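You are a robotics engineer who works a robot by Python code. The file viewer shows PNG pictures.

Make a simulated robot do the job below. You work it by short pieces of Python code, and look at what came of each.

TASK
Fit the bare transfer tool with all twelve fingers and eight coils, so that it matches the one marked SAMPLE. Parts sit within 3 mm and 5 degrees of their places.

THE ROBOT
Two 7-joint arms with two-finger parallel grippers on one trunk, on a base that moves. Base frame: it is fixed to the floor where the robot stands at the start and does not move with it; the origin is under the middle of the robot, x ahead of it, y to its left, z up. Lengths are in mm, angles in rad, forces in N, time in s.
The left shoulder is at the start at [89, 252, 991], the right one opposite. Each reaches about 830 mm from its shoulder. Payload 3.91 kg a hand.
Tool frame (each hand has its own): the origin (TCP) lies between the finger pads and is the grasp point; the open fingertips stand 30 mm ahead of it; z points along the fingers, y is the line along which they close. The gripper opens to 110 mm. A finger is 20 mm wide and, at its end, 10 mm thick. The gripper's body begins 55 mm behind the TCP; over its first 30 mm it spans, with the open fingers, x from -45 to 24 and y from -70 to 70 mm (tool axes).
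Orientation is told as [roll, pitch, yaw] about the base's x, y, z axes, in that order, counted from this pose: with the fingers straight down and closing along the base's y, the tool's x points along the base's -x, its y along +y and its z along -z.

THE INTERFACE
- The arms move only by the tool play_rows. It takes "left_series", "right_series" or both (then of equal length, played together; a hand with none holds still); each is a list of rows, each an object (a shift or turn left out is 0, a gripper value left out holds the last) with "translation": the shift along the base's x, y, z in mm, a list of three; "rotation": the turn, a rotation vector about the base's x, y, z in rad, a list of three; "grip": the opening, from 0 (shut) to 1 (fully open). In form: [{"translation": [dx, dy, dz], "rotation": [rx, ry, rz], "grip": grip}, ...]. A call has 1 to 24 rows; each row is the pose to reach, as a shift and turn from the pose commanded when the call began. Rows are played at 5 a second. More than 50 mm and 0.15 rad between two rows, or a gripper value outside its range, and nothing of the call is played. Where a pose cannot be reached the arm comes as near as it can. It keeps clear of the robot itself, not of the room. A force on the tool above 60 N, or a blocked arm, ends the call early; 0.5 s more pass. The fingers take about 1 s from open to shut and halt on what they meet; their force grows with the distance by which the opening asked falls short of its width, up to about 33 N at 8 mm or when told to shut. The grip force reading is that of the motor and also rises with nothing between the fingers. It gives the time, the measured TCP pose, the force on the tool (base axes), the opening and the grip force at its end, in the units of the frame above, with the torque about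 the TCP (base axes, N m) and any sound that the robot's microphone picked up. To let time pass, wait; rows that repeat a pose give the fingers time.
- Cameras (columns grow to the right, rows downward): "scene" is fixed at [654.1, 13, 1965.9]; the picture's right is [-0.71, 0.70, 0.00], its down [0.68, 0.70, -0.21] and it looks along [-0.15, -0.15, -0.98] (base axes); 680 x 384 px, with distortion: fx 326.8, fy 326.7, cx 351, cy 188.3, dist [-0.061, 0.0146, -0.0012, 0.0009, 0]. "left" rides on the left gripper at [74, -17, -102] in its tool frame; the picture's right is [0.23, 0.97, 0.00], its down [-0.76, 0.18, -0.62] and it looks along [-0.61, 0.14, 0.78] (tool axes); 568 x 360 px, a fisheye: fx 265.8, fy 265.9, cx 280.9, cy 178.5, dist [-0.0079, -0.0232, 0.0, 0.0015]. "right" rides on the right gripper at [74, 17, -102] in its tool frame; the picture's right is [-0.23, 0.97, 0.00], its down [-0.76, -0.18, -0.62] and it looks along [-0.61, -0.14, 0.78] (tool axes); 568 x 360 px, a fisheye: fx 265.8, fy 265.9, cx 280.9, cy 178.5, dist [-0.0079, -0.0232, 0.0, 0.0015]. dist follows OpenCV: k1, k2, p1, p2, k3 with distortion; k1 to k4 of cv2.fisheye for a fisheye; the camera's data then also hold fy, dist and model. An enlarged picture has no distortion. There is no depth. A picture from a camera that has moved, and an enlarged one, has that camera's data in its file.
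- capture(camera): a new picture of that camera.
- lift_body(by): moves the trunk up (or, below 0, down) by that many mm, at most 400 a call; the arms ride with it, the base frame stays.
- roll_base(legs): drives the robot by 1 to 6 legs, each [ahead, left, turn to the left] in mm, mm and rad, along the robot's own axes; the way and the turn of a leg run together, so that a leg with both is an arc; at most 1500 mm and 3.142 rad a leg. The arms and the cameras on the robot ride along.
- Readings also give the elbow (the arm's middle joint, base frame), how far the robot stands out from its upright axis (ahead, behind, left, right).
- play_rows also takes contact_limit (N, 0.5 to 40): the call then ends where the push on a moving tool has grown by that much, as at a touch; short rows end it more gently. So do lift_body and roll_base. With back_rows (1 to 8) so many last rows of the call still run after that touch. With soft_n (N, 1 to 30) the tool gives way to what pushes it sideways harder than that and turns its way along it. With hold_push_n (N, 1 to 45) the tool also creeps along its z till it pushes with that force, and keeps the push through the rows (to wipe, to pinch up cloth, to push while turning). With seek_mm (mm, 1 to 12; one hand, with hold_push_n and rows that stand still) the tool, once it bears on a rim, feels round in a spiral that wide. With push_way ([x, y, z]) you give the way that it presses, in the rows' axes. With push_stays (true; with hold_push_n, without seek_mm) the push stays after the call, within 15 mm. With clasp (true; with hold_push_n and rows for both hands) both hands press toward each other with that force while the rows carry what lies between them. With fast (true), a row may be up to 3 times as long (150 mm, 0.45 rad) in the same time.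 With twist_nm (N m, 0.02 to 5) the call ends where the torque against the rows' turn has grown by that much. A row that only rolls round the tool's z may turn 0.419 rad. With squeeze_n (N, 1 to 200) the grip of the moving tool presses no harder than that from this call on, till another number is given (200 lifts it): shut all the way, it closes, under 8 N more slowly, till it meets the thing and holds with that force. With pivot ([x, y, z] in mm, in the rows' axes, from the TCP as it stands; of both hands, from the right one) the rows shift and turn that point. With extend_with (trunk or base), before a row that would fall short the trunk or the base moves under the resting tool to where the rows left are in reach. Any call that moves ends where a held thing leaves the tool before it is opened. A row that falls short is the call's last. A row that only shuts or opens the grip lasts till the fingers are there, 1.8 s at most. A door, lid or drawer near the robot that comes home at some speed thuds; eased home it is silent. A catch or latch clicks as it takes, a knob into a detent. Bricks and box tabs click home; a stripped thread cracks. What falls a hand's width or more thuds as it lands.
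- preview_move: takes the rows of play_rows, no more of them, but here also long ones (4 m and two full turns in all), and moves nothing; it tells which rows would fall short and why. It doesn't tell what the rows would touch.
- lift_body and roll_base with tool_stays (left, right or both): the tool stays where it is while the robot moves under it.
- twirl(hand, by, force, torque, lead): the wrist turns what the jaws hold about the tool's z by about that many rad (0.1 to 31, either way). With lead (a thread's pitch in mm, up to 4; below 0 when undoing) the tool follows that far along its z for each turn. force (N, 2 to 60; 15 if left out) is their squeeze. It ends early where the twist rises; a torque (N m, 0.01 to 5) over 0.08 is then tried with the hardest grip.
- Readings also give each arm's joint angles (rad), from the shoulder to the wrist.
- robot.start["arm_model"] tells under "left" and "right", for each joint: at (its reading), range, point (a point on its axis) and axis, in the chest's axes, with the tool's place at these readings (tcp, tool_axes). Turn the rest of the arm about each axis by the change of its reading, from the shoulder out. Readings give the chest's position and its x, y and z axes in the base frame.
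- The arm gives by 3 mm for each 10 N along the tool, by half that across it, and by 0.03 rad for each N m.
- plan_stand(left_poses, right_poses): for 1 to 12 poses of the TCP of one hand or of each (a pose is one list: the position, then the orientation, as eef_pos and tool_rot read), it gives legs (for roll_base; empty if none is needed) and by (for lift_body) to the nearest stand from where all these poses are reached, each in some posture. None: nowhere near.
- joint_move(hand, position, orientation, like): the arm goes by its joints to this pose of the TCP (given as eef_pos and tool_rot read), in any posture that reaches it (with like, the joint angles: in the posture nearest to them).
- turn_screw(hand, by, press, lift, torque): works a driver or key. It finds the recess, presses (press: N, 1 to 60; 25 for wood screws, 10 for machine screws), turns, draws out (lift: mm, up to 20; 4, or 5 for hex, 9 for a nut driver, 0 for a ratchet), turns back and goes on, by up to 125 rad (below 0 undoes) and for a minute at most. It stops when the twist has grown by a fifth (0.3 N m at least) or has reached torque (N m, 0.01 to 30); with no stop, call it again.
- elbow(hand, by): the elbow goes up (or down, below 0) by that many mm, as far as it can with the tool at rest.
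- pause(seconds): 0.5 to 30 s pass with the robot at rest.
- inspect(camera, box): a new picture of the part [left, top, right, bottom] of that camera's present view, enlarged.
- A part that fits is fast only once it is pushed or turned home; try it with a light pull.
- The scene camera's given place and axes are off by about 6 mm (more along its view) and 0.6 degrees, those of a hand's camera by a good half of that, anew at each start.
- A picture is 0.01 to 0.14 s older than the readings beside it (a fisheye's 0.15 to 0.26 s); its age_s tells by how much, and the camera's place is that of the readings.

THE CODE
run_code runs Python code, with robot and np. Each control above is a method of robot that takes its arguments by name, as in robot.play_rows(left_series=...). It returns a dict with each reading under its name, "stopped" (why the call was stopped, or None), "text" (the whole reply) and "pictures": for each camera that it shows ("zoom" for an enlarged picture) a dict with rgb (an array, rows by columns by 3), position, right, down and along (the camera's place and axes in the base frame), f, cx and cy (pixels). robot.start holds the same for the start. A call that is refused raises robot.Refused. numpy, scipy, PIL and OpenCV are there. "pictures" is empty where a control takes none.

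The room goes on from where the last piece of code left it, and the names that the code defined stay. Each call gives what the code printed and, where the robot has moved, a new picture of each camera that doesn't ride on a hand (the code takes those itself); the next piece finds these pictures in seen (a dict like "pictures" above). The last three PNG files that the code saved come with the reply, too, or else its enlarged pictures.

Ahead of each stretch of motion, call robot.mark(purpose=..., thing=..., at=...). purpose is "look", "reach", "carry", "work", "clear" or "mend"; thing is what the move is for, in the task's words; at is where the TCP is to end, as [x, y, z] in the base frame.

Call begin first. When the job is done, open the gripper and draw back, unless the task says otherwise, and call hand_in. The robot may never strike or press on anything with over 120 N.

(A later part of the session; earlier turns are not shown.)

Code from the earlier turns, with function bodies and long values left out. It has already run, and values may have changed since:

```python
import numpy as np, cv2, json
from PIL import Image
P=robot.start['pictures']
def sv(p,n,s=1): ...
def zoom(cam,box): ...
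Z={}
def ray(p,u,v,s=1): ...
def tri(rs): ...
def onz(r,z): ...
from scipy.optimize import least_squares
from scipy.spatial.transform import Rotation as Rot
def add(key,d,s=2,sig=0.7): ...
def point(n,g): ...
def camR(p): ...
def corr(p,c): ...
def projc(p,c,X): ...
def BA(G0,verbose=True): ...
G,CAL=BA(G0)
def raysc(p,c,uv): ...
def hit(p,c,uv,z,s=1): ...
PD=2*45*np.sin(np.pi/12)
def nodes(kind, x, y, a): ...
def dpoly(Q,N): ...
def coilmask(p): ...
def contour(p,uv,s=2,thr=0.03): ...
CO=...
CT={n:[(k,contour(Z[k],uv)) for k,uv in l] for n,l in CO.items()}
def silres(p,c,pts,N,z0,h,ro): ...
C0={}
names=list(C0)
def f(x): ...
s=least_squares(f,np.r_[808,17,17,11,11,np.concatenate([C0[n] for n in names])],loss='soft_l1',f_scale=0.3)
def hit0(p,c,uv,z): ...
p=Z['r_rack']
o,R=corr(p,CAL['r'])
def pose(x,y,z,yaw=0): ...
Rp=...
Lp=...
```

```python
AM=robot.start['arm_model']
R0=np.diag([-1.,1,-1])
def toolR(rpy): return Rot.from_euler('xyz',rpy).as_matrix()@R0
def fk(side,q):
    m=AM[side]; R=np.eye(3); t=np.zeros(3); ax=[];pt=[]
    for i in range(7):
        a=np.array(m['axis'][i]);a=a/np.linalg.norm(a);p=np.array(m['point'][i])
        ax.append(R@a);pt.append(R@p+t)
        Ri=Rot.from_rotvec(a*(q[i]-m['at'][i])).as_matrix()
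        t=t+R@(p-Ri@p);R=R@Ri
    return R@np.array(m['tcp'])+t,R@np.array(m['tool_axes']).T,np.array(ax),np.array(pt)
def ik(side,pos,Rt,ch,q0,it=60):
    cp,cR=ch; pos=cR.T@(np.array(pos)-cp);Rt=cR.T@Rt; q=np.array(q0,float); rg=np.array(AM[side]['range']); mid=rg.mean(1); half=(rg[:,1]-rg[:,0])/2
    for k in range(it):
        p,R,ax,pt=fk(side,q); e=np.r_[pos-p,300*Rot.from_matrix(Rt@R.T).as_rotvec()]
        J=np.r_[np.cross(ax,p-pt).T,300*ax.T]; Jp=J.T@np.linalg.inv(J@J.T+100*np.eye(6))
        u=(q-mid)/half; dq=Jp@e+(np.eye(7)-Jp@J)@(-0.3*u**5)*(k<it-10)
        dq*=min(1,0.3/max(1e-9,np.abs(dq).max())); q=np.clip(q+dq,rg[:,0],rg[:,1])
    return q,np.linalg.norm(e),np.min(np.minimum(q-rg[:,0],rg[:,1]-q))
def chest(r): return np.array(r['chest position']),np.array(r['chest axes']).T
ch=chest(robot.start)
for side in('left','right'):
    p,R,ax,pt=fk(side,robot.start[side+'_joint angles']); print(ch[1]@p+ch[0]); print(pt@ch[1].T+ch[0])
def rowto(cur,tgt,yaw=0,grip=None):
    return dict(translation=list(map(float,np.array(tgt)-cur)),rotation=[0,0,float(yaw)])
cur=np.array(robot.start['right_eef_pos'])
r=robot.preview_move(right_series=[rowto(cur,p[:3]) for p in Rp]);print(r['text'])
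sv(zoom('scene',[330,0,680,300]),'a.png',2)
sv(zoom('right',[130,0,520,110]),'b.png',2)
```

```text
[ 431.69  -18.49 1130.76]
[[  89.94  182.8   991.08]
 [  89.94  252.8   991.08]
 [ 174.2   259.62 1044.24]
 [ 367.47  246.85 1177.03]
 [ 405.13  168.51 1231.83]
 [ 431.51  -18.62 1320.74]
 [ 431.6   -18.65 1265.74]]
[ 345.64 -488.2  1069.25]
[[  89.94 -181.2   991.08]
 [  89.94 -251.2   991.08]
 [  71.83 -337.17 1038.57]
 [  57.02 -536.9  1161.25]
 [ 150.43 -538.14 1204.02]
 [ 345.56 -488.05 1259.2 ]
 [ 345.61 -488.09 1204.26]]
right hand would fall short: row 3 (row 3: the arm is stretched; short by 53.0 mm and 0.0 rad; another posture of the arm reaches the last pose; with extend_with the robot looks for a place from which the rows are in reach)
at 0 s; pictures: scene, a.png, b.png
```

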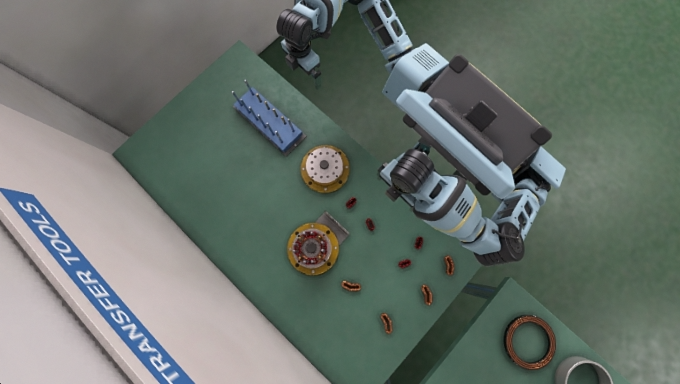

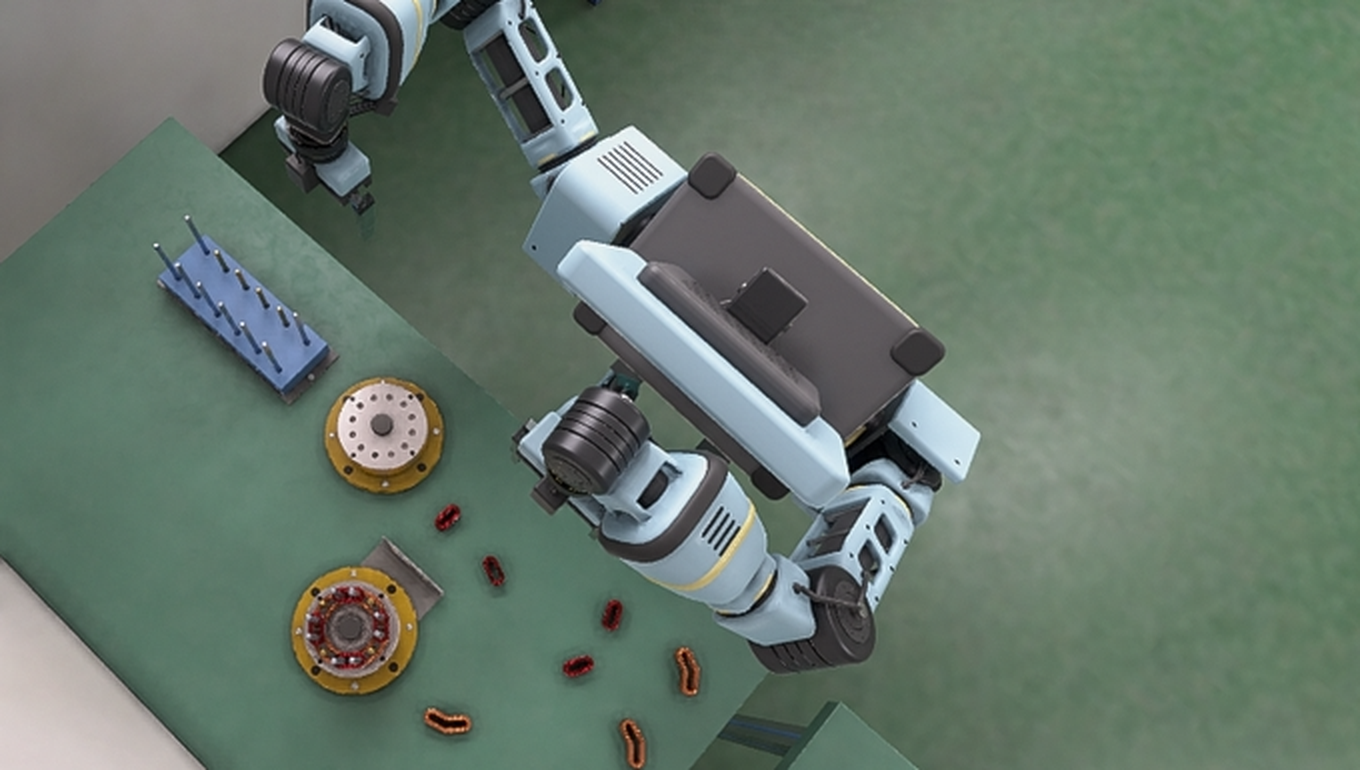

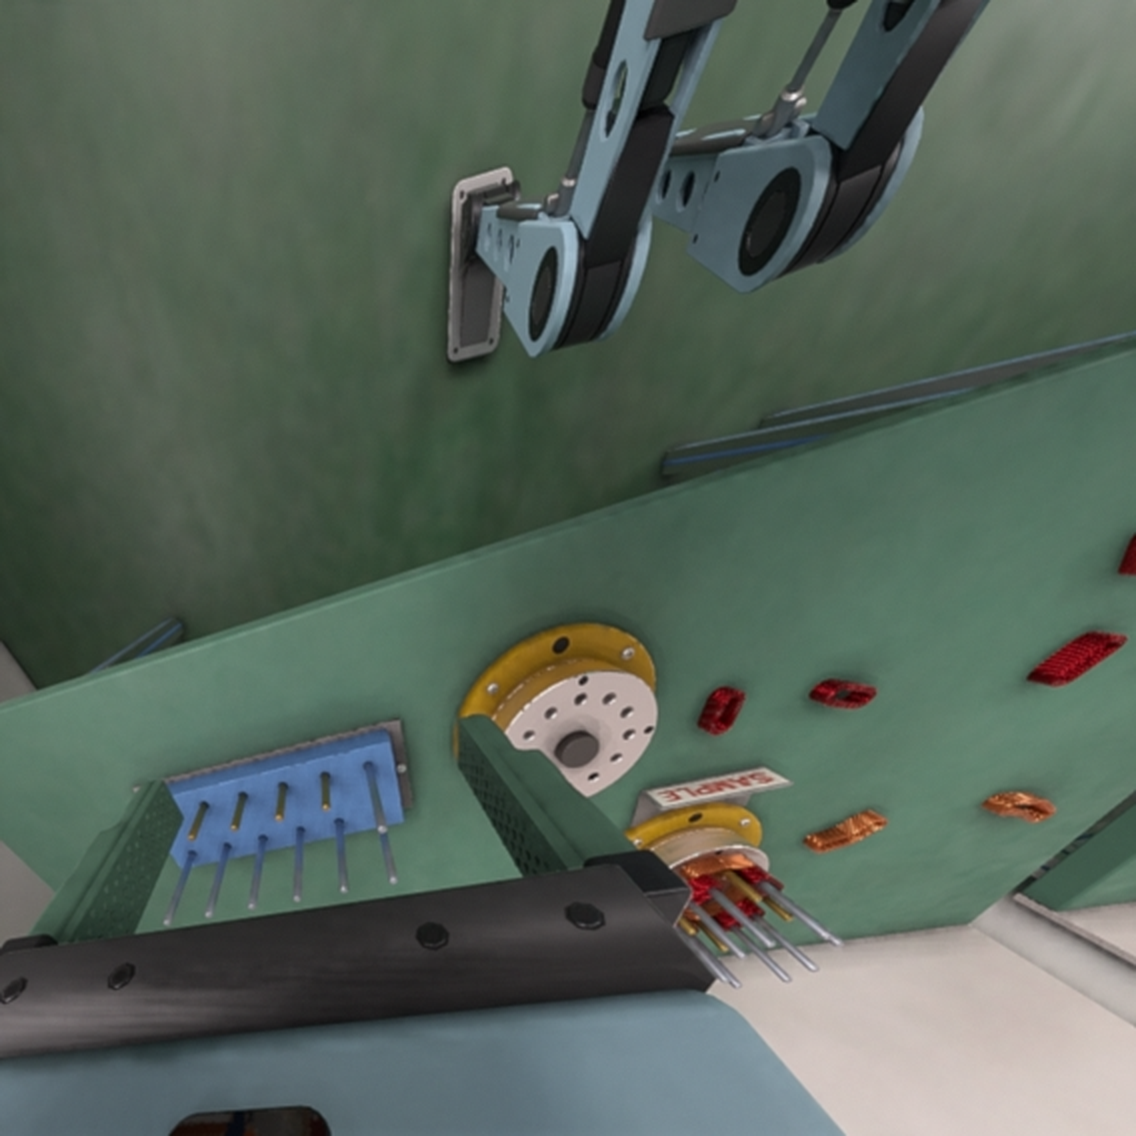

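```python
Z['r_f1']=zoom('right',[85,135,215,265]); sv(Z['r_f1'],'a.png',2)
Z['r_f2']=zoom('right',[365,100,495,230]); sv(Z['r_f2'],'b.png',2)
sv(zoom('scene',[272,20,332,95]),'c.png',2)
```

```text
at 0 s; pictures: a.png, b.png, c.png
```

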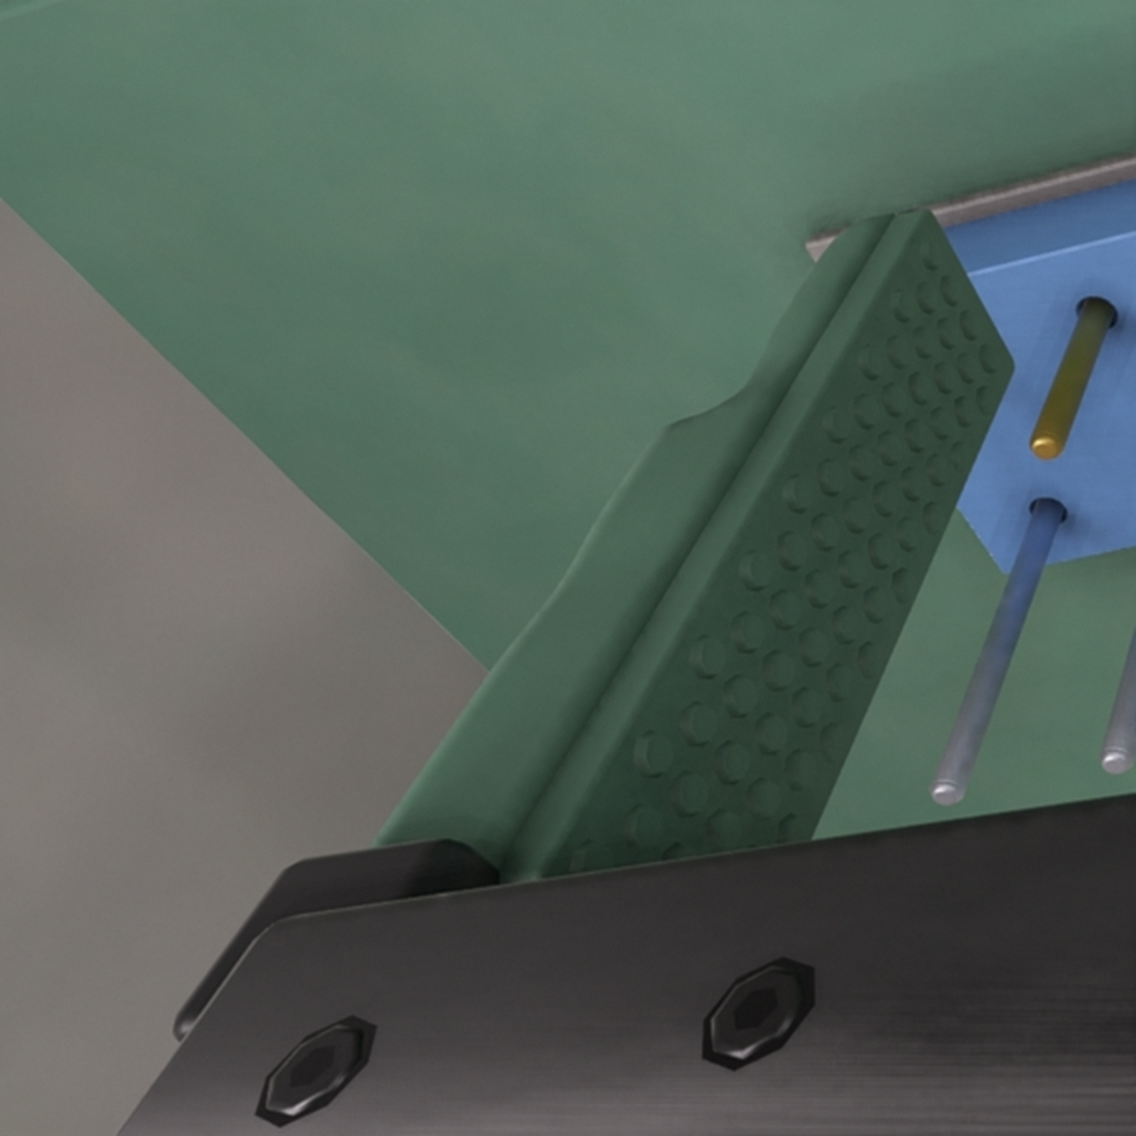

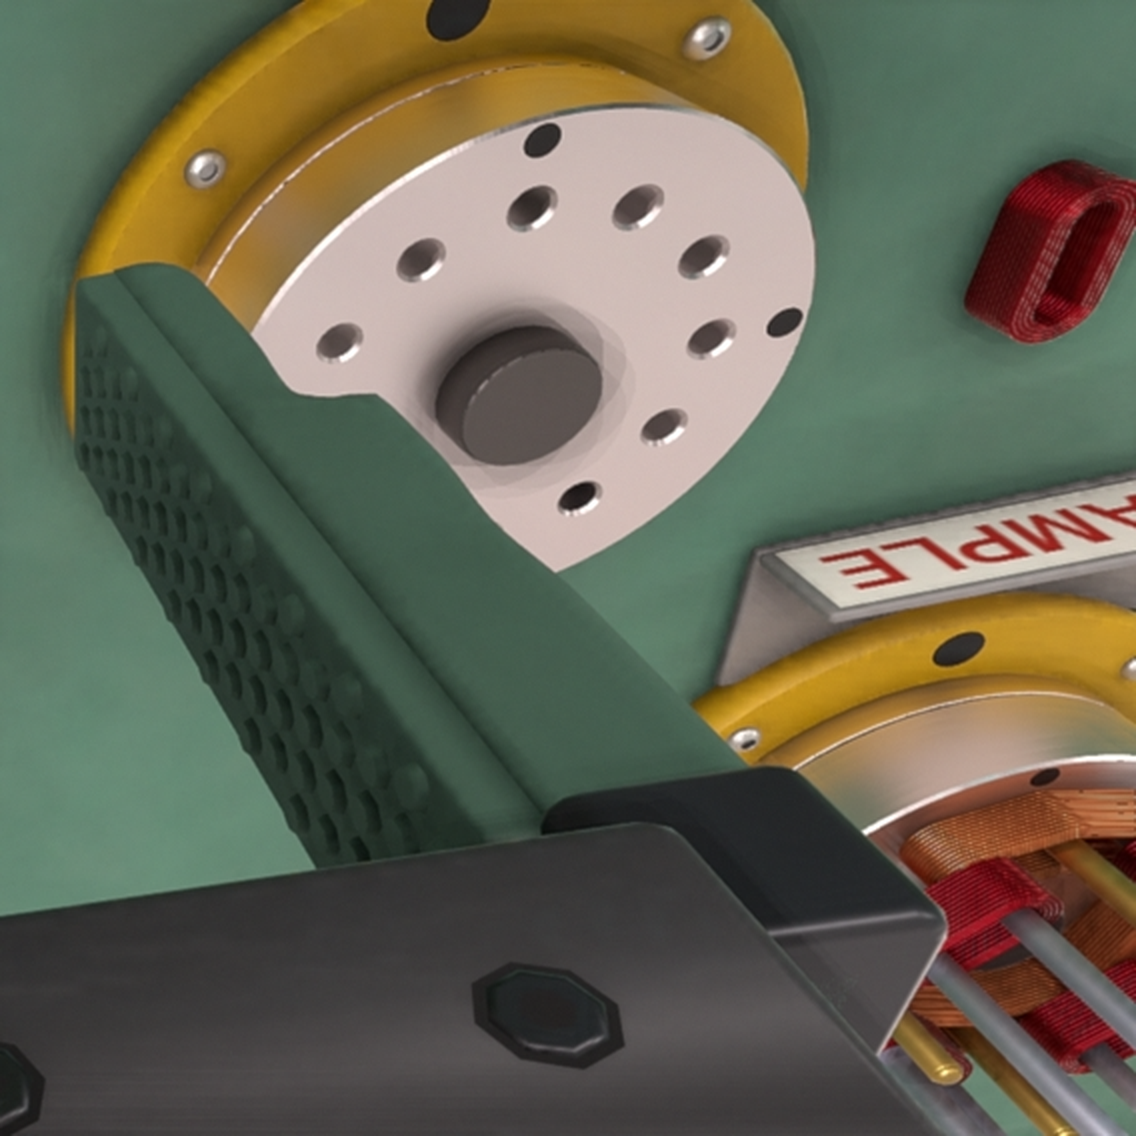

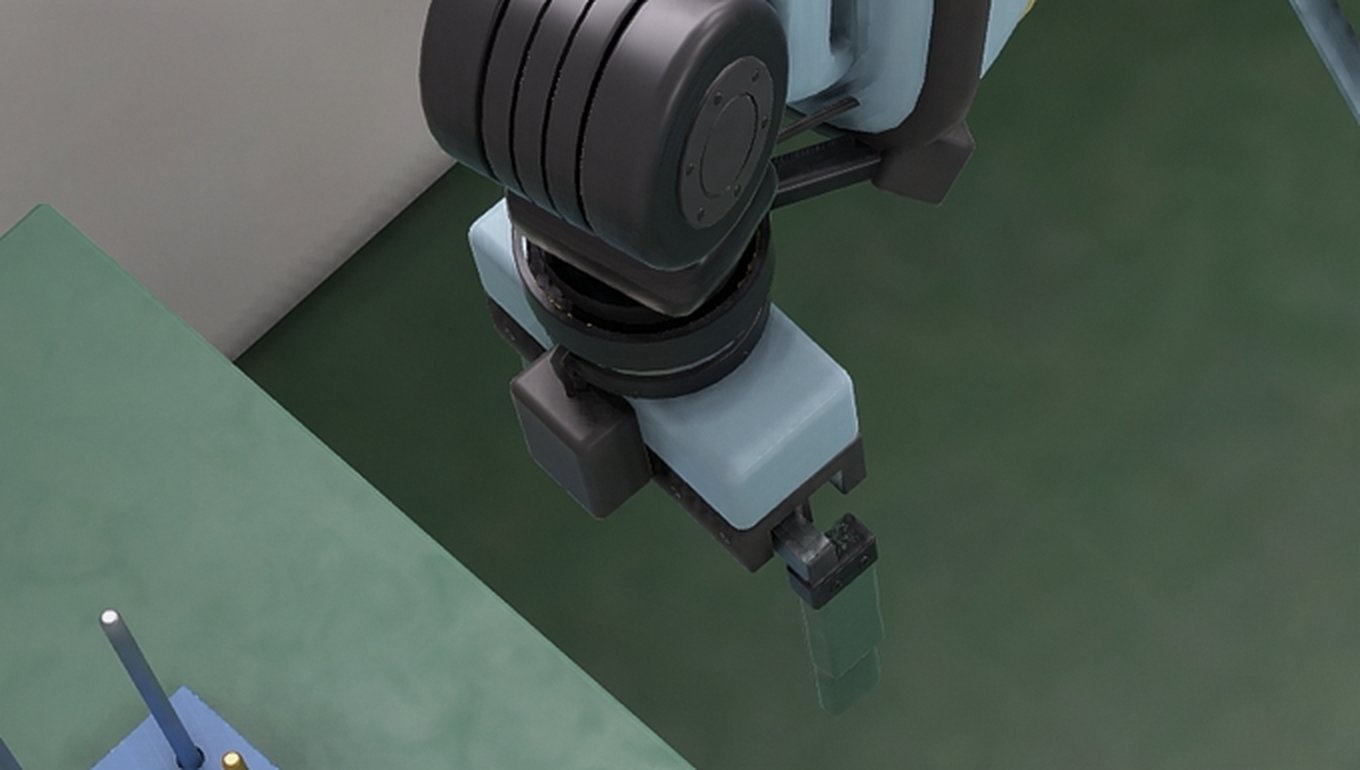

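```python
def tcp(r,side): return np.array(r[side+'_eef_pos'],float),toolR(r[side+'_tool_rot'])
T0=tcp(robot.start,'right')
def hit_tool(p,c,uv,T,axis,val,s=2):
    uv=(np.atleast_2d(np.asarray(uv,float))+.5)/s-.5
    o,d=raysc(p,c,uv); o=T[1].T@(o-T[0]); d=d@T[1]
    return o+d*((val-o[axis])/d[:,axis])[:,None]
print(T0[1].T@(Z['r_f1']['position']-T0[0]))
print(hit_tool(Z['r_f1'],CAL['r'],[(928,208),(893,213),(850,228),(748,385),(668,425),(565,580),(378,845),(540,875),(290,865),(178,1030)],T0,0,10))
print(hit_tool(Z['r_f2'],CAL['r'],[(77,283),(115,270),(175,267),(290,390),(380,396),(500,528),(745,765),(475,838),(790,770),(945,920)],T0,0,10))
print(hit_tool(Z['r_f1'],CAL['r'],[(930,208),(1015,365),(815,835),(540,875)],T0,1,-55))
print(hit_tool(Z['r_f2'],CAL['r'],[(77,283),(77,460),(315,868),(475,838)],T0,1,55))
```

```text
[  73.82   16.43 -100.8 ]
[[ 10.   -57.42  26.74]
 [ 10.   -61.18  27.21]
 [ 10.   -65.18  25.98]
 [ 10.   -65.34   2.07]
 [ 10.   -70.92  -1.6 ]
 [ 10.   -70.64 -19.23]
 [ 10.   -71.14 -41.76]
 [ 10.   -57.56 -45.94]
 [ 10.   -77.01 -42.3 ]
 [ 10.   -76.41 -53.15]]
[[ 10.    52.56  25.97]
 [ 10.    56.25  26.98]
 [ 10.    60.95  25.14]
 [ 10.    61.43   1.01]
 [ 10.    66.6   -2.21]
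 [ 10.    66.11 -20.33]
 [ 10.    66.73 -43.48]
 [ 10.    52.43 -45.69]
 [ 10.    68.38 -44.27]
 [ 10.    68.48 -54.57]]
[[ 11.88 -55.    22.91]
 [ -6.43 -55.    22.69]
 [ -6.77 -55.   -31.8 ]
 [ 12.19 -55.   -47.79]]
[[  5.73  55.    34.43]
 [-14.38  55.    34.07]
 [-14.38  55.   -25.59]
 [  5.5   55.   -41.87]]
at 0 s; pictures: none, as the robot has not moved
```

```python
LOG=[]
def show(r,side=None):
    for s in ([side] if side else ['left','right']):
        print(s,'pos',r[s+'_eef_pos'],'rot',r[s+'_tool_rot'],'F',r[s+'_ft_force'],'gap',r[s+'_finger_gap'],'gf',r[s+'_gripper_force'],'q',r[s+'_joint angles'])
    print('t',r['time_s'],'stopped',r['stopped'],'chest',r.get('chest position'),{k:v for k,v in r.items() if 'sound' in k or 'heard' in k})
robot.mark(purpose='reach',thing='working height for the fingers in the rack',at=[345,-488,1069])
r=robot.lift_body(by=160,tool_stays='both'); print(r['text']); last=r
```

```text
time_s: 3.1
left_eef_pos: [431.7, -20.1, 1130.7]
left_tool_rot: [0.0, 0.0, 0.002]
left_ft_force: [-0.1, 0.3, 0.2]
left_wrist_torque: [0.01, 0.02, 0.03]
left_finger_gap: 109.9
left_gripper_force: 0.1
left_joint angles: [2.37, 0.169, -1.459, 1.593, -1.222, 1.724, -1.67]
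left_elbow: [372.8, 276.7, 1265.0]
right_eef_pos: [345.1, -488.1, 1068.4]
right_tool_rot: [0.0, 0.0, -0.001]
right_ft_force: [0.6, 0.4, 0.2]
right_wrist_torque: [-0.02, 0.02, 0.01]
right_finger_gap: 110.4
right_gripper_force: 0.1
right_joint angles: [0.887, 1.88, -0.283, 2.042, 1.897, -1.592, 0.367]
right_elbow: [47.2, -572.1, 1242.2]
trunk travel left (down, up): [-410.0, 104.0]
robot x, y, heading: [-3.5, 2.8, 0.004]
stands out: [479.0, 287.0, 338.0, 645.0]
chest position: [43.2, 0.1, 1155.5]
chest axes: [[0.8997, 0.0, -0.4365], [0.0, 1.0, 0.0], [0.4365, 0.0, 0.8997]]
at 3 s; pictures: scene
```

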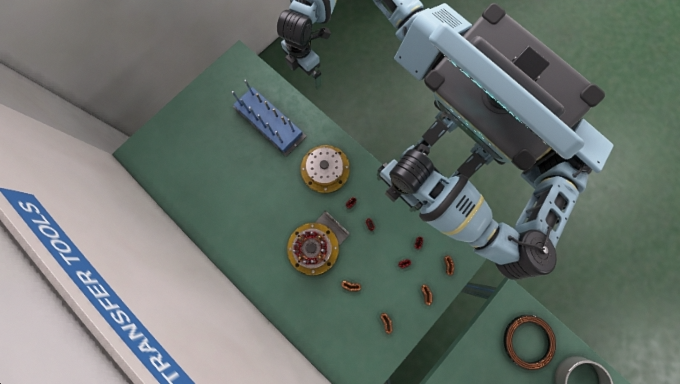

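```python
ch=chest(last); d=np.radians
Rp=[(468,-462,935,0),(538,-678,935,0),(538,-678,1085,0),(478,-681,1085,0),(518,-257,1085,d(-25)),(434,-283,1085,0),(479,-237,920,0),(440,-260,955,d(30)),(440,-305,1085,d(-25))]
Lp=[(708,85,837,d(-56)),(700,255,837,d(64)),(700,255,950,d(64)),(536,289,837,d(-122)),(409,277,837,d(-128)),(524,-280,1000,d(-87)),(481,-327,1000,0),(481,-327,900,0),(434,-283,1000,d(-87)),(477,-237,900,0)]
for bx,by in [(100,-130),(110,-150),(130,-150),(130,-180),(150,-150),(150,-190)]:
    c=(ch[0]+[bx,by,0],ch[1]); out=[]
    for side,PP in (('right',Rp),('left',Lp)):
        for p in PP:
            q,e,m=ik(side,p[:3],toolR([0,0,p[3]]),c,last[side+'_joint angles']); out.append('%.2f'%m if e<1 else 'X%d'%e)
        out.append('|')
    print(bx,by,' '.join(out))
sv(zoom('scene',[380,60,560,260]),'a.png',2)
zz=zoom('right',[130,0,520,110]); sv(zz,'b.png',2)
print(np.array(zz['position'])-np.array(last['right_eef_pos']))
```

```text
100 -130 0.22 0.41 0.49 0.51 0.01 0.14 X16 0.03 0.20 | X120 0.65 0.47 X493 X481 X40 0.05 0.05 0.15 0.32 |
110 -150 0.17 0.42 0.50 0.52 X12 0.09 X36 X9 0.15 | X119 0.65 0.47 X509 X501 X25 0.12 0.11 0.19 0.38 |
130 -150 0.10 0.44 0.50 0.52 X7 0.09 X35 X10 0.14 | X100 0.65 0.46 X504 X495 X6 0.12 0.11 0.23 0.37 |
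130 -180 0.08 0.43 0.51 0.52 X40 X2 X71 X43 0.06 | X117 0.65 0.46 X534 X528 X1 0.21 0.20 0.28 0.46 |
150 -150 0.03 0.61 0.51 0.51 X3 0.09 X36 X14 0.08 | X82 0.65 0.46 X499 X484 0.04 0.11 0.10 0.21 0.36 |
150 -190 0.01 0.47 0.52 0.45 X48 X15 X85 X60 0.03 | X106 0.65 0.45 X540 X530 0.06 0.23 0.22 0.33 0.48 |
[-73.8  16.4 100.9]
at 3 s; pictures: a.png, b.png
```

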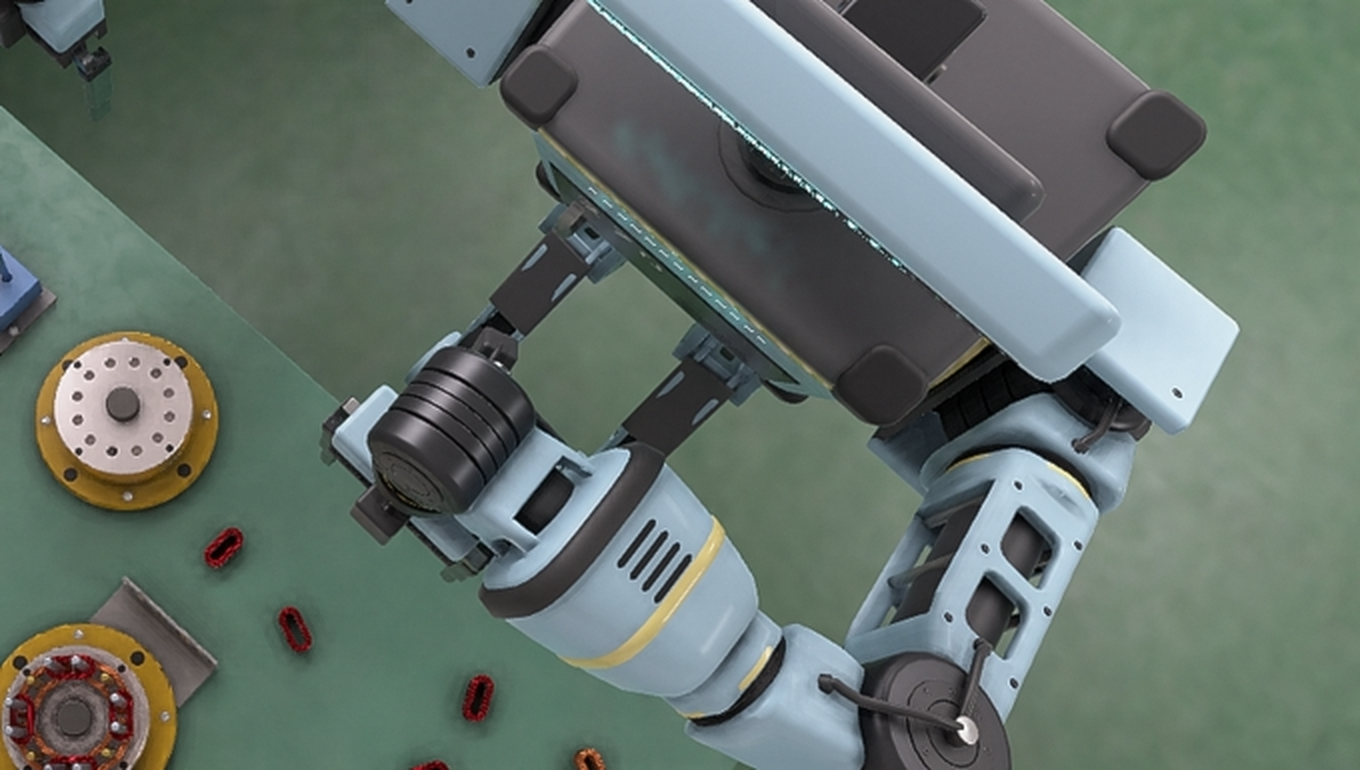

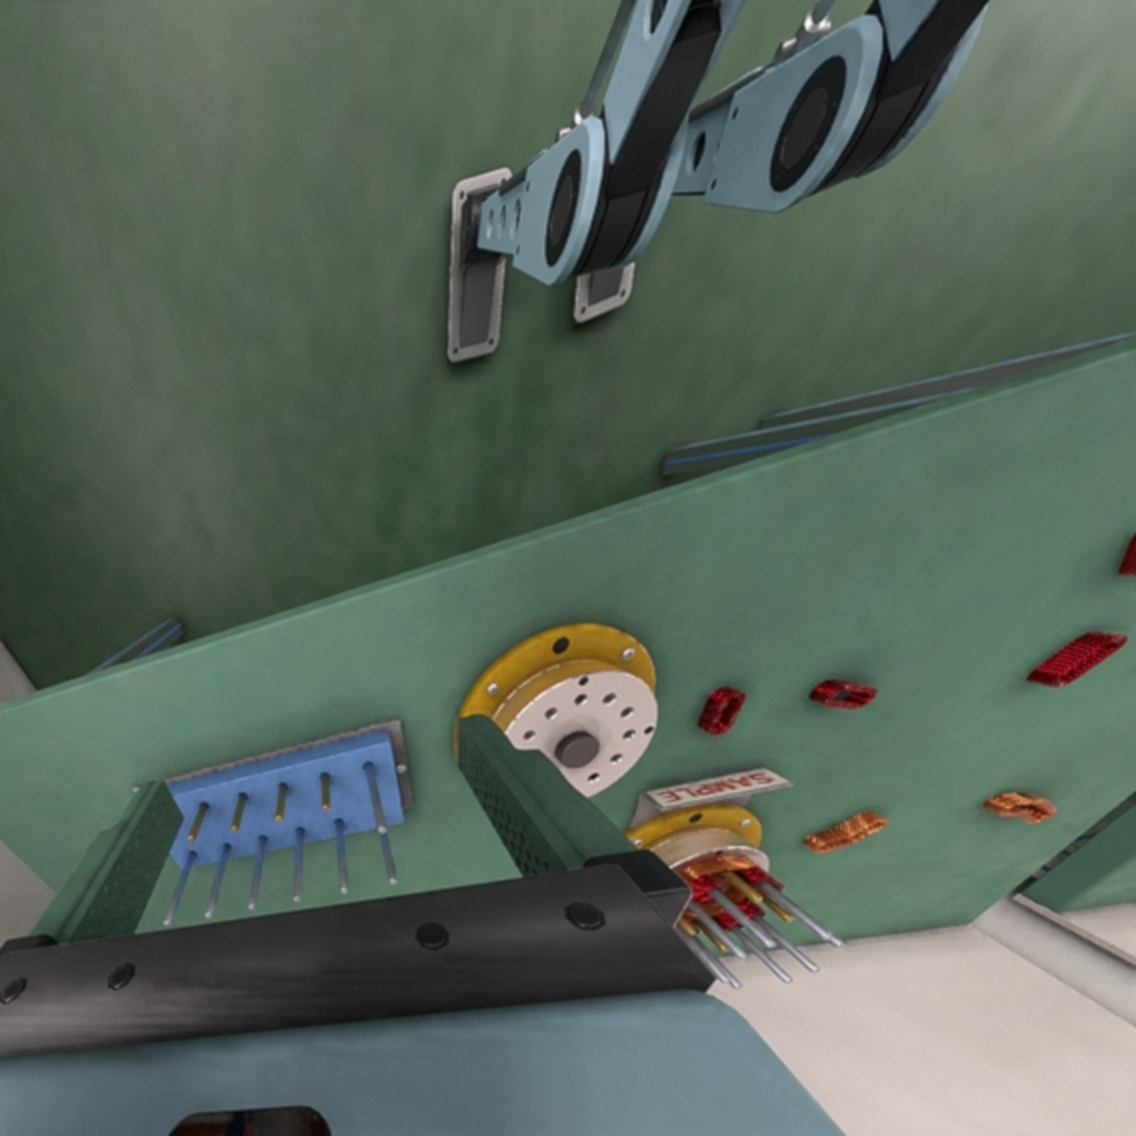

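```python
rng=np.random.default_rng(0)
def ikbest(side,pos,Rt,c,q0,n=6):
    best=None; rg=np.array(AM[side]['range'])
    for i in range(n):
        s=np.clip(np.array(q0)+(rng.normal(0,0.6,7) if i else 0),rg[:,0],rg[:,1])
        q,e,m=ik(side,pos,Rt,c,s,80)
        sc=m if e<1 else -e
        if best is None or sc>best[0]: best=(sc,q)
    return best
for bx,by in [(110,-130)]:
    c=(ch[0]+[bx,by,0],ch[1])
    for side,PP in (('right',Rp),('left',Lp)):
        for p in PP:
            q,e,m=ik(side,p[:3],toolR([0,0,p[3]]),c,last[side+'_joint angles'])
            b=ikbest(side,p[:3],toolR([0,0,p[3]]),c,last[side+'_joint angles'])
            print(side,np.round(p,2),q,round(e),'| best',round(b[0],2),b[1],(c[1]@fk(side,b[1])[3][3]+c[0]).round())
```

```text
right [ 468 -462  935    0] [-0.21  2.01  0.43  2.33  1.64 -1.14  0.98] 0 | best 0.18 [-0.21  2.01  0.44  2.33  1.64 -1.14  0.98] [ 287. -678. 1251.]
right [ 538 -678  935    0] [ 1.32  1.45 -0.87  1.68  1.5  -1.59  0.2 ] 0 | best 0.72 [-0.06  1.84  0.23  1.68  1.78 -1.25  0.18] [ 244. -701. 1215.]
right [ 538 -678 1085    0] [ 0.24  1.99  0.18  1.6   1.98 -1.52  0.11] 0 | best 0.49 [ 0.24  1.99  0.18  1.6   1.98 -1.52  0.11] [ 229. -683. 1279.]
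right [ 478 -681 1085    0] [ 0.68  2.01 -0.23  1.79  1.99 -1.5   0.11] 0 | best 0.51 [ 0.68  2.01 -0.23  1.79  1.99 -1.5   0.11] [ 170. -686. 1285.]
right [ 518.   -257.   1085.     -0.44] [-0.5   2.54  1.26  2.03  2.05 -1.42  1.75] 0 | best 0.36 [ 2.36  0.63 -1.55  2.03  1.91 -1.65  1.85] [ 441. -554. 1242.]
right [ 434 -283 1085    0] [-0.36  2.42  1.25  2.33  2.12 -1.36  1.45] 0 | best 0.18 [ 2.37  0.76 -1.45  2.33  2.   -1.65  1.6 ] [ 417. -589. 1238.]
right [ 479 -237  920    0] [-0.87  2.57  1.18  2.21  1.59 -1.24  1.62] 16 | best -16.19 [-0.87  2.57  1.18  2.21  1.59 -1.24  1.62] [ 459. -540. 1209.]
right [ 440.   -260.    955.      0.52] [-0.69  2.54  1.13  2.38  1.69 -1.2   1.15] 0 | best 0.14 [ 2.1   0.68 -1.66  2.38  1.59 -1.5   1.17] [ 448. -568. 1166.]
right [ 440.   -305.   1085.     -0.44] [-0.3   2.36  1.16  2.33  2.12 -1.36  1.81] 0 | best 0.18 [-0.3   2.36  1.16  2.33  2.12 -1.36  1.81] [ 355. -597. 1324.]
left [708.    85.   837.    -0.98] [ 1.91  0.53 -1.76  1.27 -1.59  1.31 -3.  ] 110 | best -109.83 [ 1.91  0.53 -1.76  1.27 -1.59  1.31 -3.  ] [ 470.  265. 1107.]
left [700.   255.   837.     1.12] [ 1.81  0.83 -1.58  1.23 -1.65  1.36 -1.62] 0 | best 0.65 [ 1.8   0.83 -1.58  1.23 -1.65  1.36 -1.62] [ 413.  347. 1093.]
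left [700.   255.   950.     1.12] [ 2.04  0.87 -1.63  1.3  -1.55  1.54 -1.59] 0 | best 0.47 [ 2.04  0.87 -1.63  1.3  -1.55  1.54 -1.59] [ 409.  357. 1150.]
left [536.   289.   837.    -2.13] [ 1.99  1.3  -1.9   1.92 -1.71  1.23 -3.  ] 490 | best 0.02 [ 2.16 -0.38  2.11  1.91  1.61  1.07 -0.49] [ 489.   22. 1175.]
left [409.   277.   837.    -2.23] [ 1.5   1.62 -1.52  2.33 -1.89  1.22 -3.  ] 479 | best -65.24 [-0.34  2.57 -0.38  2.33 -2.86  0.07 -3.  ] [ 384.  313. 1320.]
left [ 524.   -280.   1000.     -1.52] [ 2.12 -0.2  -1.55  1.35 -1.48  1.6  -3.  ] 30 | best -30.44 [ 2.12 -0.2  -1.55  1.35 -1.48  1.6  -3.  ] [ 490.   27. 1179.]
left [ 481 -327 1000    0] [ 2.22 -0.35 -1.63  1.29 -1.35  1.5  -1.52] 0 | best 0.06 [ 2.22 -0.35 -1.63  1.29 -1.35  1.5  -1.52] [ 468.  -19. 1205.]
left [ 481 -327  900    0] [ 1.97 -0.35 -1.7   1.28 -1.59  1.45 -1.5 ] 0 | best 0.05 [ 1.97 -0.35 -1.7   1.28 -1.59  1.45 -1.5 ] [ 473.  -21. 1127.]
left [ 434.   -283.   1000.     -1.52] [ 2.19 -0.22 -1.57  1.62 -1.41  1.52 -2.83] 0 | best 0.18 [ 2.19 -0.22 -1.57  1.62 -1.41  1.52 -2.83] [ 485.   21. 1200.]
left [ 477 -237  900    0] [ 2.02 -0.08 -1.74  1.67 -1.59  1.4  -1.39] 0 | best 0.32 [ 2.02 -0.08 -1.74  1.67 -1.59  1.4  -1.39] [ 501.   66. 1142.]
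at 3 s; pictures: none, as the robot has not moved
```

```python
Lp=[(708,85,837,d(124)),(700,255,837,d(64)),(536,289,837,d(58)),(409,277,837,d(52)),(431,145,837,d(26)),(524,-280,1000,d(93)),(481,-327,1000,d(183)),(481,-327,900,d(183)),(434,-283,1000,d(93)),(477,-237,900,0)]
def chest_at(bx,by,h):
    Rz=Rot.from_euler('z',h).as_matrix(); return (Rz@ch[0]+[bx,by,0],Rz@ch[1])
res=[]
for h in (-0.2,-0.3,-0.4):
  for bx in (60,90,120):
    for by in (-90,-130,-170):
        c=chest_at(bx,by,h); out=[]
        for side,PP in (('right',Rp),('left',Lp)):
            for p in PP:
                q,e,m=ik(side,p[:3],toolR([0,0,p[3]]),c,last[side+'_joint angles'],40)
                out.append(min(m,q[3]-0.55) if e<1 else -e/100)
        res.append((min(out),bx,by,h,np.array(out)))
for x in sorted(res,key=lambda x:-x[0])[:10]: print(round(x[0],2),x[1:4],x[4])
```

```text
-3.49 (120, -170, -0.4) [-0.02  0.12  0.11  0.26 -2.32 -1.52 -2.51 -1.99 -1.3   0.7   0.81  0.45  0.15 -0.59  0.52 -3.49 -3.48  0.38  0.32]
-3.61 (120, -130, -0.4) [ 0.07  0.13  0.11  0.27 -1.91 -1.06 -2.03 -1.49 -0.85  0.68  0.79  0.36  0.04 -0.89  0.53 -3.61 -3.61  0.51  0.44]
-3.74 (120, -170, -0.3) [ 0.11  0.26  0.25  0.39 -1.84 -1.1  -2.04 -1.55 -0.86  0.67  0.74  0.48  0.15 -0.4   0.53 -3.74 -3.73  0.46  0.41]
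-3.77 (120, -90, -0.4) [ 0.14  0.13  0.11  0.27 -1.5  -0.62 -1.54 -1.   -0.43  0.66  0.76  0.28 -0.3  -1.03  0.53 -3.77 -3.77  0.49  0.58]
-3.78 (90, -170, -0.4) [-0.19  0.04  0.02  0.19 -2.55 -1.69 -2.68 -2.13 -1.48  0.69  0.77  0.54  0.2  -0.18  0.51 -3.78 -3.77  0.43  0.39]
-3.86 (120, -130, -0.3) [ 0.19  0.28  0.26  0.4  -1.39 -0.63 -1.53 -1.03 -0.4   0.66  0.72  0.39  0.05 -0.61  0.53 -3.86 -3.86  0.49  0.54]
-3.89 (90, -130, -0.4) [ 0.02  0.05  0.02  0.2  -2.15 -1.25 -2.21 -1.65 -1.05  0.67  0.75  0.44  0.1  -0.43  0.52 -3.89 -3.89  0.55  0.51]
-3.99 (120, -170, -0.2) [ 0.23  0.41  0.39  0.5  -1.33 -0.68 -1.55 -1.11 -0.44  0.66  0.69  0.52  0.16 -0.15  0.54 -3.99 -3.98  0.49  0.5 ]
-4.02 (90, -170, -0.3) [ 0.07  0.19  0.18  0.32 -2.04 -1.23 -2.18 -1.66 -1.01  0.67  0.71  0.57  0.21  0.    0.52 -4.02 -4.02  0.52  0.48]
-4.03 (120, -90, -0.3) [ 0.26  0.29  0.26  0.41 -0.96 -0.18 -1.02 -0.54  0.    0.65  0.7   0.31 -0.22 -0.7   0.46 -4.03 -4.03  0.38  0.54]
at 3 s; pictures: none, as the robot has not moved
```

```python
def prev(side,pts,b=(0,0,0),r0=None):
    r0=r0 or last; cur=np.array(r0[side+'_eef_pos']); y0=r0[side+'_tool_rot'][2]
    Rz=Rot.from_euler('z',-b[2]).as_matrix()
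    rows=[dict(translation=list(map(float,Rz@(np.array(p[:3])-[b[0],b[1],0])-cur)),rotation=[0,0,float(p[3]-b[2]-y0)]) for p in pts]
    return robot.preview_move(**{side+'_series':rows})['text']
RS=[(476,-637,897,0),(476,-637,1025,0),(477,-237,1000,0),(477,-237,912,0),(477,-237,1000,0),(538,-678,1000,0),(538,-678,940,0),(538,-678,1085,0),(500,-242,1085,d(-25)),(500,-242,957,d(-25)),(440,-260,1085,d(30)),(440,-260,957,d(30))]
LS=[(708,85,1000,d(124)),(708,85,837,d(124)),(600,0,1000,d(110)),(524,-280,1000,d(93)),(524,-280,900,d(93)),(524,-280,1000,d(93)),(700,255,900,d(64)),(700,255,837,d(64)),(409,277,900,d(52)),(409,277,837,d(52)),(440,0,1000,d(120)),(481,-327,1000,d(183)),(481,-327,900,d(183))]
for b in [(60,-50,0),(90,-90,0),(110,-130,0),(130,-160,0),(130,-130,-0.1)]:
    print(b); print('  ',prev('right',RS,b)); print('  ',prev('left',LS,b))
```

```text
(60, -50, 0)
   every row is in reach
   left hand would fall short: row 4, 5, 6, 7, 12, 13 (row 4: the arm would meet the robot's body; short by 92.0 mm and 0.105 rad; no clear posture reaches the last pose from here; it does with the base 0.0 mm ahead and -100.0 to the left; it does with the tool turned by [-0.524, -0.035, 0.0] rad about the base axes; with extend_with the robot looks for a place from which the rows are in reach)
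(90, -90, 0)
   every row is in reach
   left hand would fall short: row 4, 5, 6, 12, 13 (row 4: the arm would meet the robot's body; short by 35.0 mm and 0.035 rad; no clear posture reaches the last pose from here; it does with the base -71.0 mm ahead and -71.0 to the left; it does with the tool turned by [-0.349, -0.384, 0.0] rad about the base axes; with extend_with the robot looks for a place from which the rows are in reach)
(110, -130, 0)
   right hand would fall short: row 10, 11 (row 10: the arm would meet the other arm; short by 93.0 mm and 0.0 rad; another posture of the arm reaches the last pose; with extend_with the robot looks for a place from which the rows are in reach)
   left hand would fall short: row 12, 13 (row 12: the arm would meet the robot's body; short by 40.0 mm and 0.14 rad; no clear posture reaches the last pose from here; it does with the base -71.0 mm ahead and -71.0 to the left; it does with the tool turned by [-0.175, -0.192, 0.0] rad about the base axes; with extend_with the robot looks for a place from which the rows are in reach)
(130, -160, 0)
   right hand would fall short: row 9, 10, 11, 12 (row 9: the arm would meet the other arm; short by 6.0 mm and 0.0 rad; another posture of the arm reaches the last pose; with extend_with the robot looks for a place from which the rows are in reach)
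   left hand would fall short: row 11, 12 (row 11: joint 4 at its end (1 is at the shoulder); short by 213.0 mm and 0.768 rad; another posture of the arm reaches the last pose; with extend_with the robot looks for a place from which the rows are in reach)
(130, -130, -0.1)
   right hand would fall short: row 9, 10, 11 (row 9: the arm would meet the other arm; short by 34.0 mm and 0.035 rad; another posture of the arm reaches the last pose; with extend_with the robot looks for a place from which the rows are in reach)
   left hand would fall short: row 11, 12, 13 (row 11: joint 4 at its end (1 is at the shoulder); short by 283.0 mm and 1.047 rad; another posture of the arm reaches the last pose; with extend_with the robot looks for a place from which the rows are in reach)
at 3 s; pictures: scene
```

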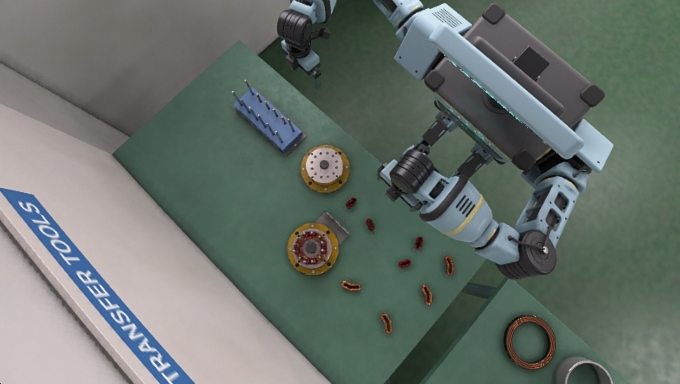

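```python
robot.mark(purpose='reach',thing='fingers in the rack',at=[415,-548,1068])
r=robot.roll_base(legs=[[70,-60,0]],tool_stays='left'); print(r['text']); last=r
TP={k:tcp(robot.start,'left' if k[0]=='l' else 'right') for k in Z if k[0]!='s'}
def box_for(cam,pts,margin=10,minsize=0):
    p=robot.capture(camera=cam)['pictures'][cam]
    o,R=corr(p,CAL[cam[0]]); q=(np.asarray(pts,float)-o)@R
    if p['model']=='fisheye':
        uv=cv2.fisheye.distortPoints((q[:,:2]/q[:,2:])[None],np.eye(3),np.array(p['dist'],float))[0]
    else:
        uv=cv2.projectPoints(q,np.zeros(3),np.zeros(3),np.eye(3),np.array(p['dist'],float))[0][:,0]
    uv=uv*p['f']+[p['cx'],p['cy']]; lo=uv.min(0)-margin; hi=uv.max(0)+margin
    c=(lo+hi)/2; h=np.maximum((hi-lo)/2,minsize/2); lo=c-h; hi=c+h
    H,W=p['rgb'].shape[:2]
    return [int(max(0,lo[0])),int(max(0,lo[1])),int(min(W,hi[0])),int(min(H,hi[1]))]
def look(key,pts,margin=10,minsize=0):
    cam={'l':'left','r':'right','s':'scene'}[key[0]]
    Z[key]=zoom(cam,box_for(cam,pts,margin,minsize))
    if cam!='scene': TP[key]=tcp(last,cam)
    return Z[key]
def overlay(key,pts,name,s=2,labels=None,lines=()):
    p=Z[key]; im=cv2.resize(p['rgb'],None,fx=s,fy=s,interpolation=cv2.INTER_CUBIC)
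    for L in lines:
        uv=(projc(p,CAL[key[0]],np.array(L))+.5)*s-.5
        cv2.polylines(im,[np.round(uv*16).astype(np.int32)],False,(0,255,255),1,cv2.LINE_AA,4)
    for i,X in enumerate(pts):
        u,v=(projc(p,CAL[key[0]],X)+.5)*s-.5
        if abs(u)>5000 or abs(v)>5000: continue
        cv2.drawMarker(im,(int(round(u)),int(round(v))),(255,0,255),cv2.MARKER_CROSS,9,1)
        if labels: cv2.putText(im,labels[i],(int(u)+8,int(v)-8),0,0.4,(255,255,0),1,cv2.LINE_AA)
    Image.fromarray(im).save(name)
RN=[a+b+str(k) for a in 'TR' for b in 'NF' for k in range(6)]
TN=['tH%d'%k for k in range(12)]+['tD%d'%k for k in(0,3,6,9)]+['tB%d'%k for k in(0,3,6,9)]
look('r_rack1',[point(n,G) for n in RN]); overlay('r_rack1',[point(n,G) for n in RN],'a.png',labels=RN)
look('r_tool1',[point(n,G) for n in TN]); overlay('r_tool1',[point(n,G) for n in TN],'b.png',labels=TN)
sv(robot.capture(camera='right')['pictures']['right'],'c.png',2)
```

```text
time_s: 5.7
left_eef_pos: [429.6, -18.3, 1131.4]
left_tool_rot: [-0.002, 0.0, 0.002]
left_ft_force: [0.0, 0.9, 0.7]
left_wrist_torque: [-0.01, 0.0, 0.02]
left_finger_gap: 109.9
left_gripper_force: 0.0
left_joint angles: [2.382, 0.37, -1.391, 1.965, -1.14, 1.714, -1.484]
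left_elbow: [429.9, 281.8, 1266.7]
right_eef_pos: [413.0, -547.6, 1068.7]
right_tool_rot: [0.0, 0.0, -0.001]
right_ft_force: [0.7, 0.1, -0.5]
right_wrist_torque: [-0.01, 0.01, -0.03]
right_finger_gap: 110.4
right_gripper_force: 0.1
right_joint angles: [0.887, 1.88, -0.283, 2.042, 1.897, -1.592, 0.367]
right_elbow: [117.0, -631.5, 1242.6]
trunk travel left (down, up): [-409.0, 105.0]
robot x, y, heading: [68.6, -66.8, -0.0]
stands out: [438.0, 287.0, 406.0, 644.0]
chest position: [112.4, -59.3, 1155.3]
chest axes: [[0.8999, -0.0001, -0.4362], [0.0, 1.0, -0.0004], [0.4362, 0.0004, 0.8999]]
at 6 s; pictures: scene, a.png, b.png, c.png
```

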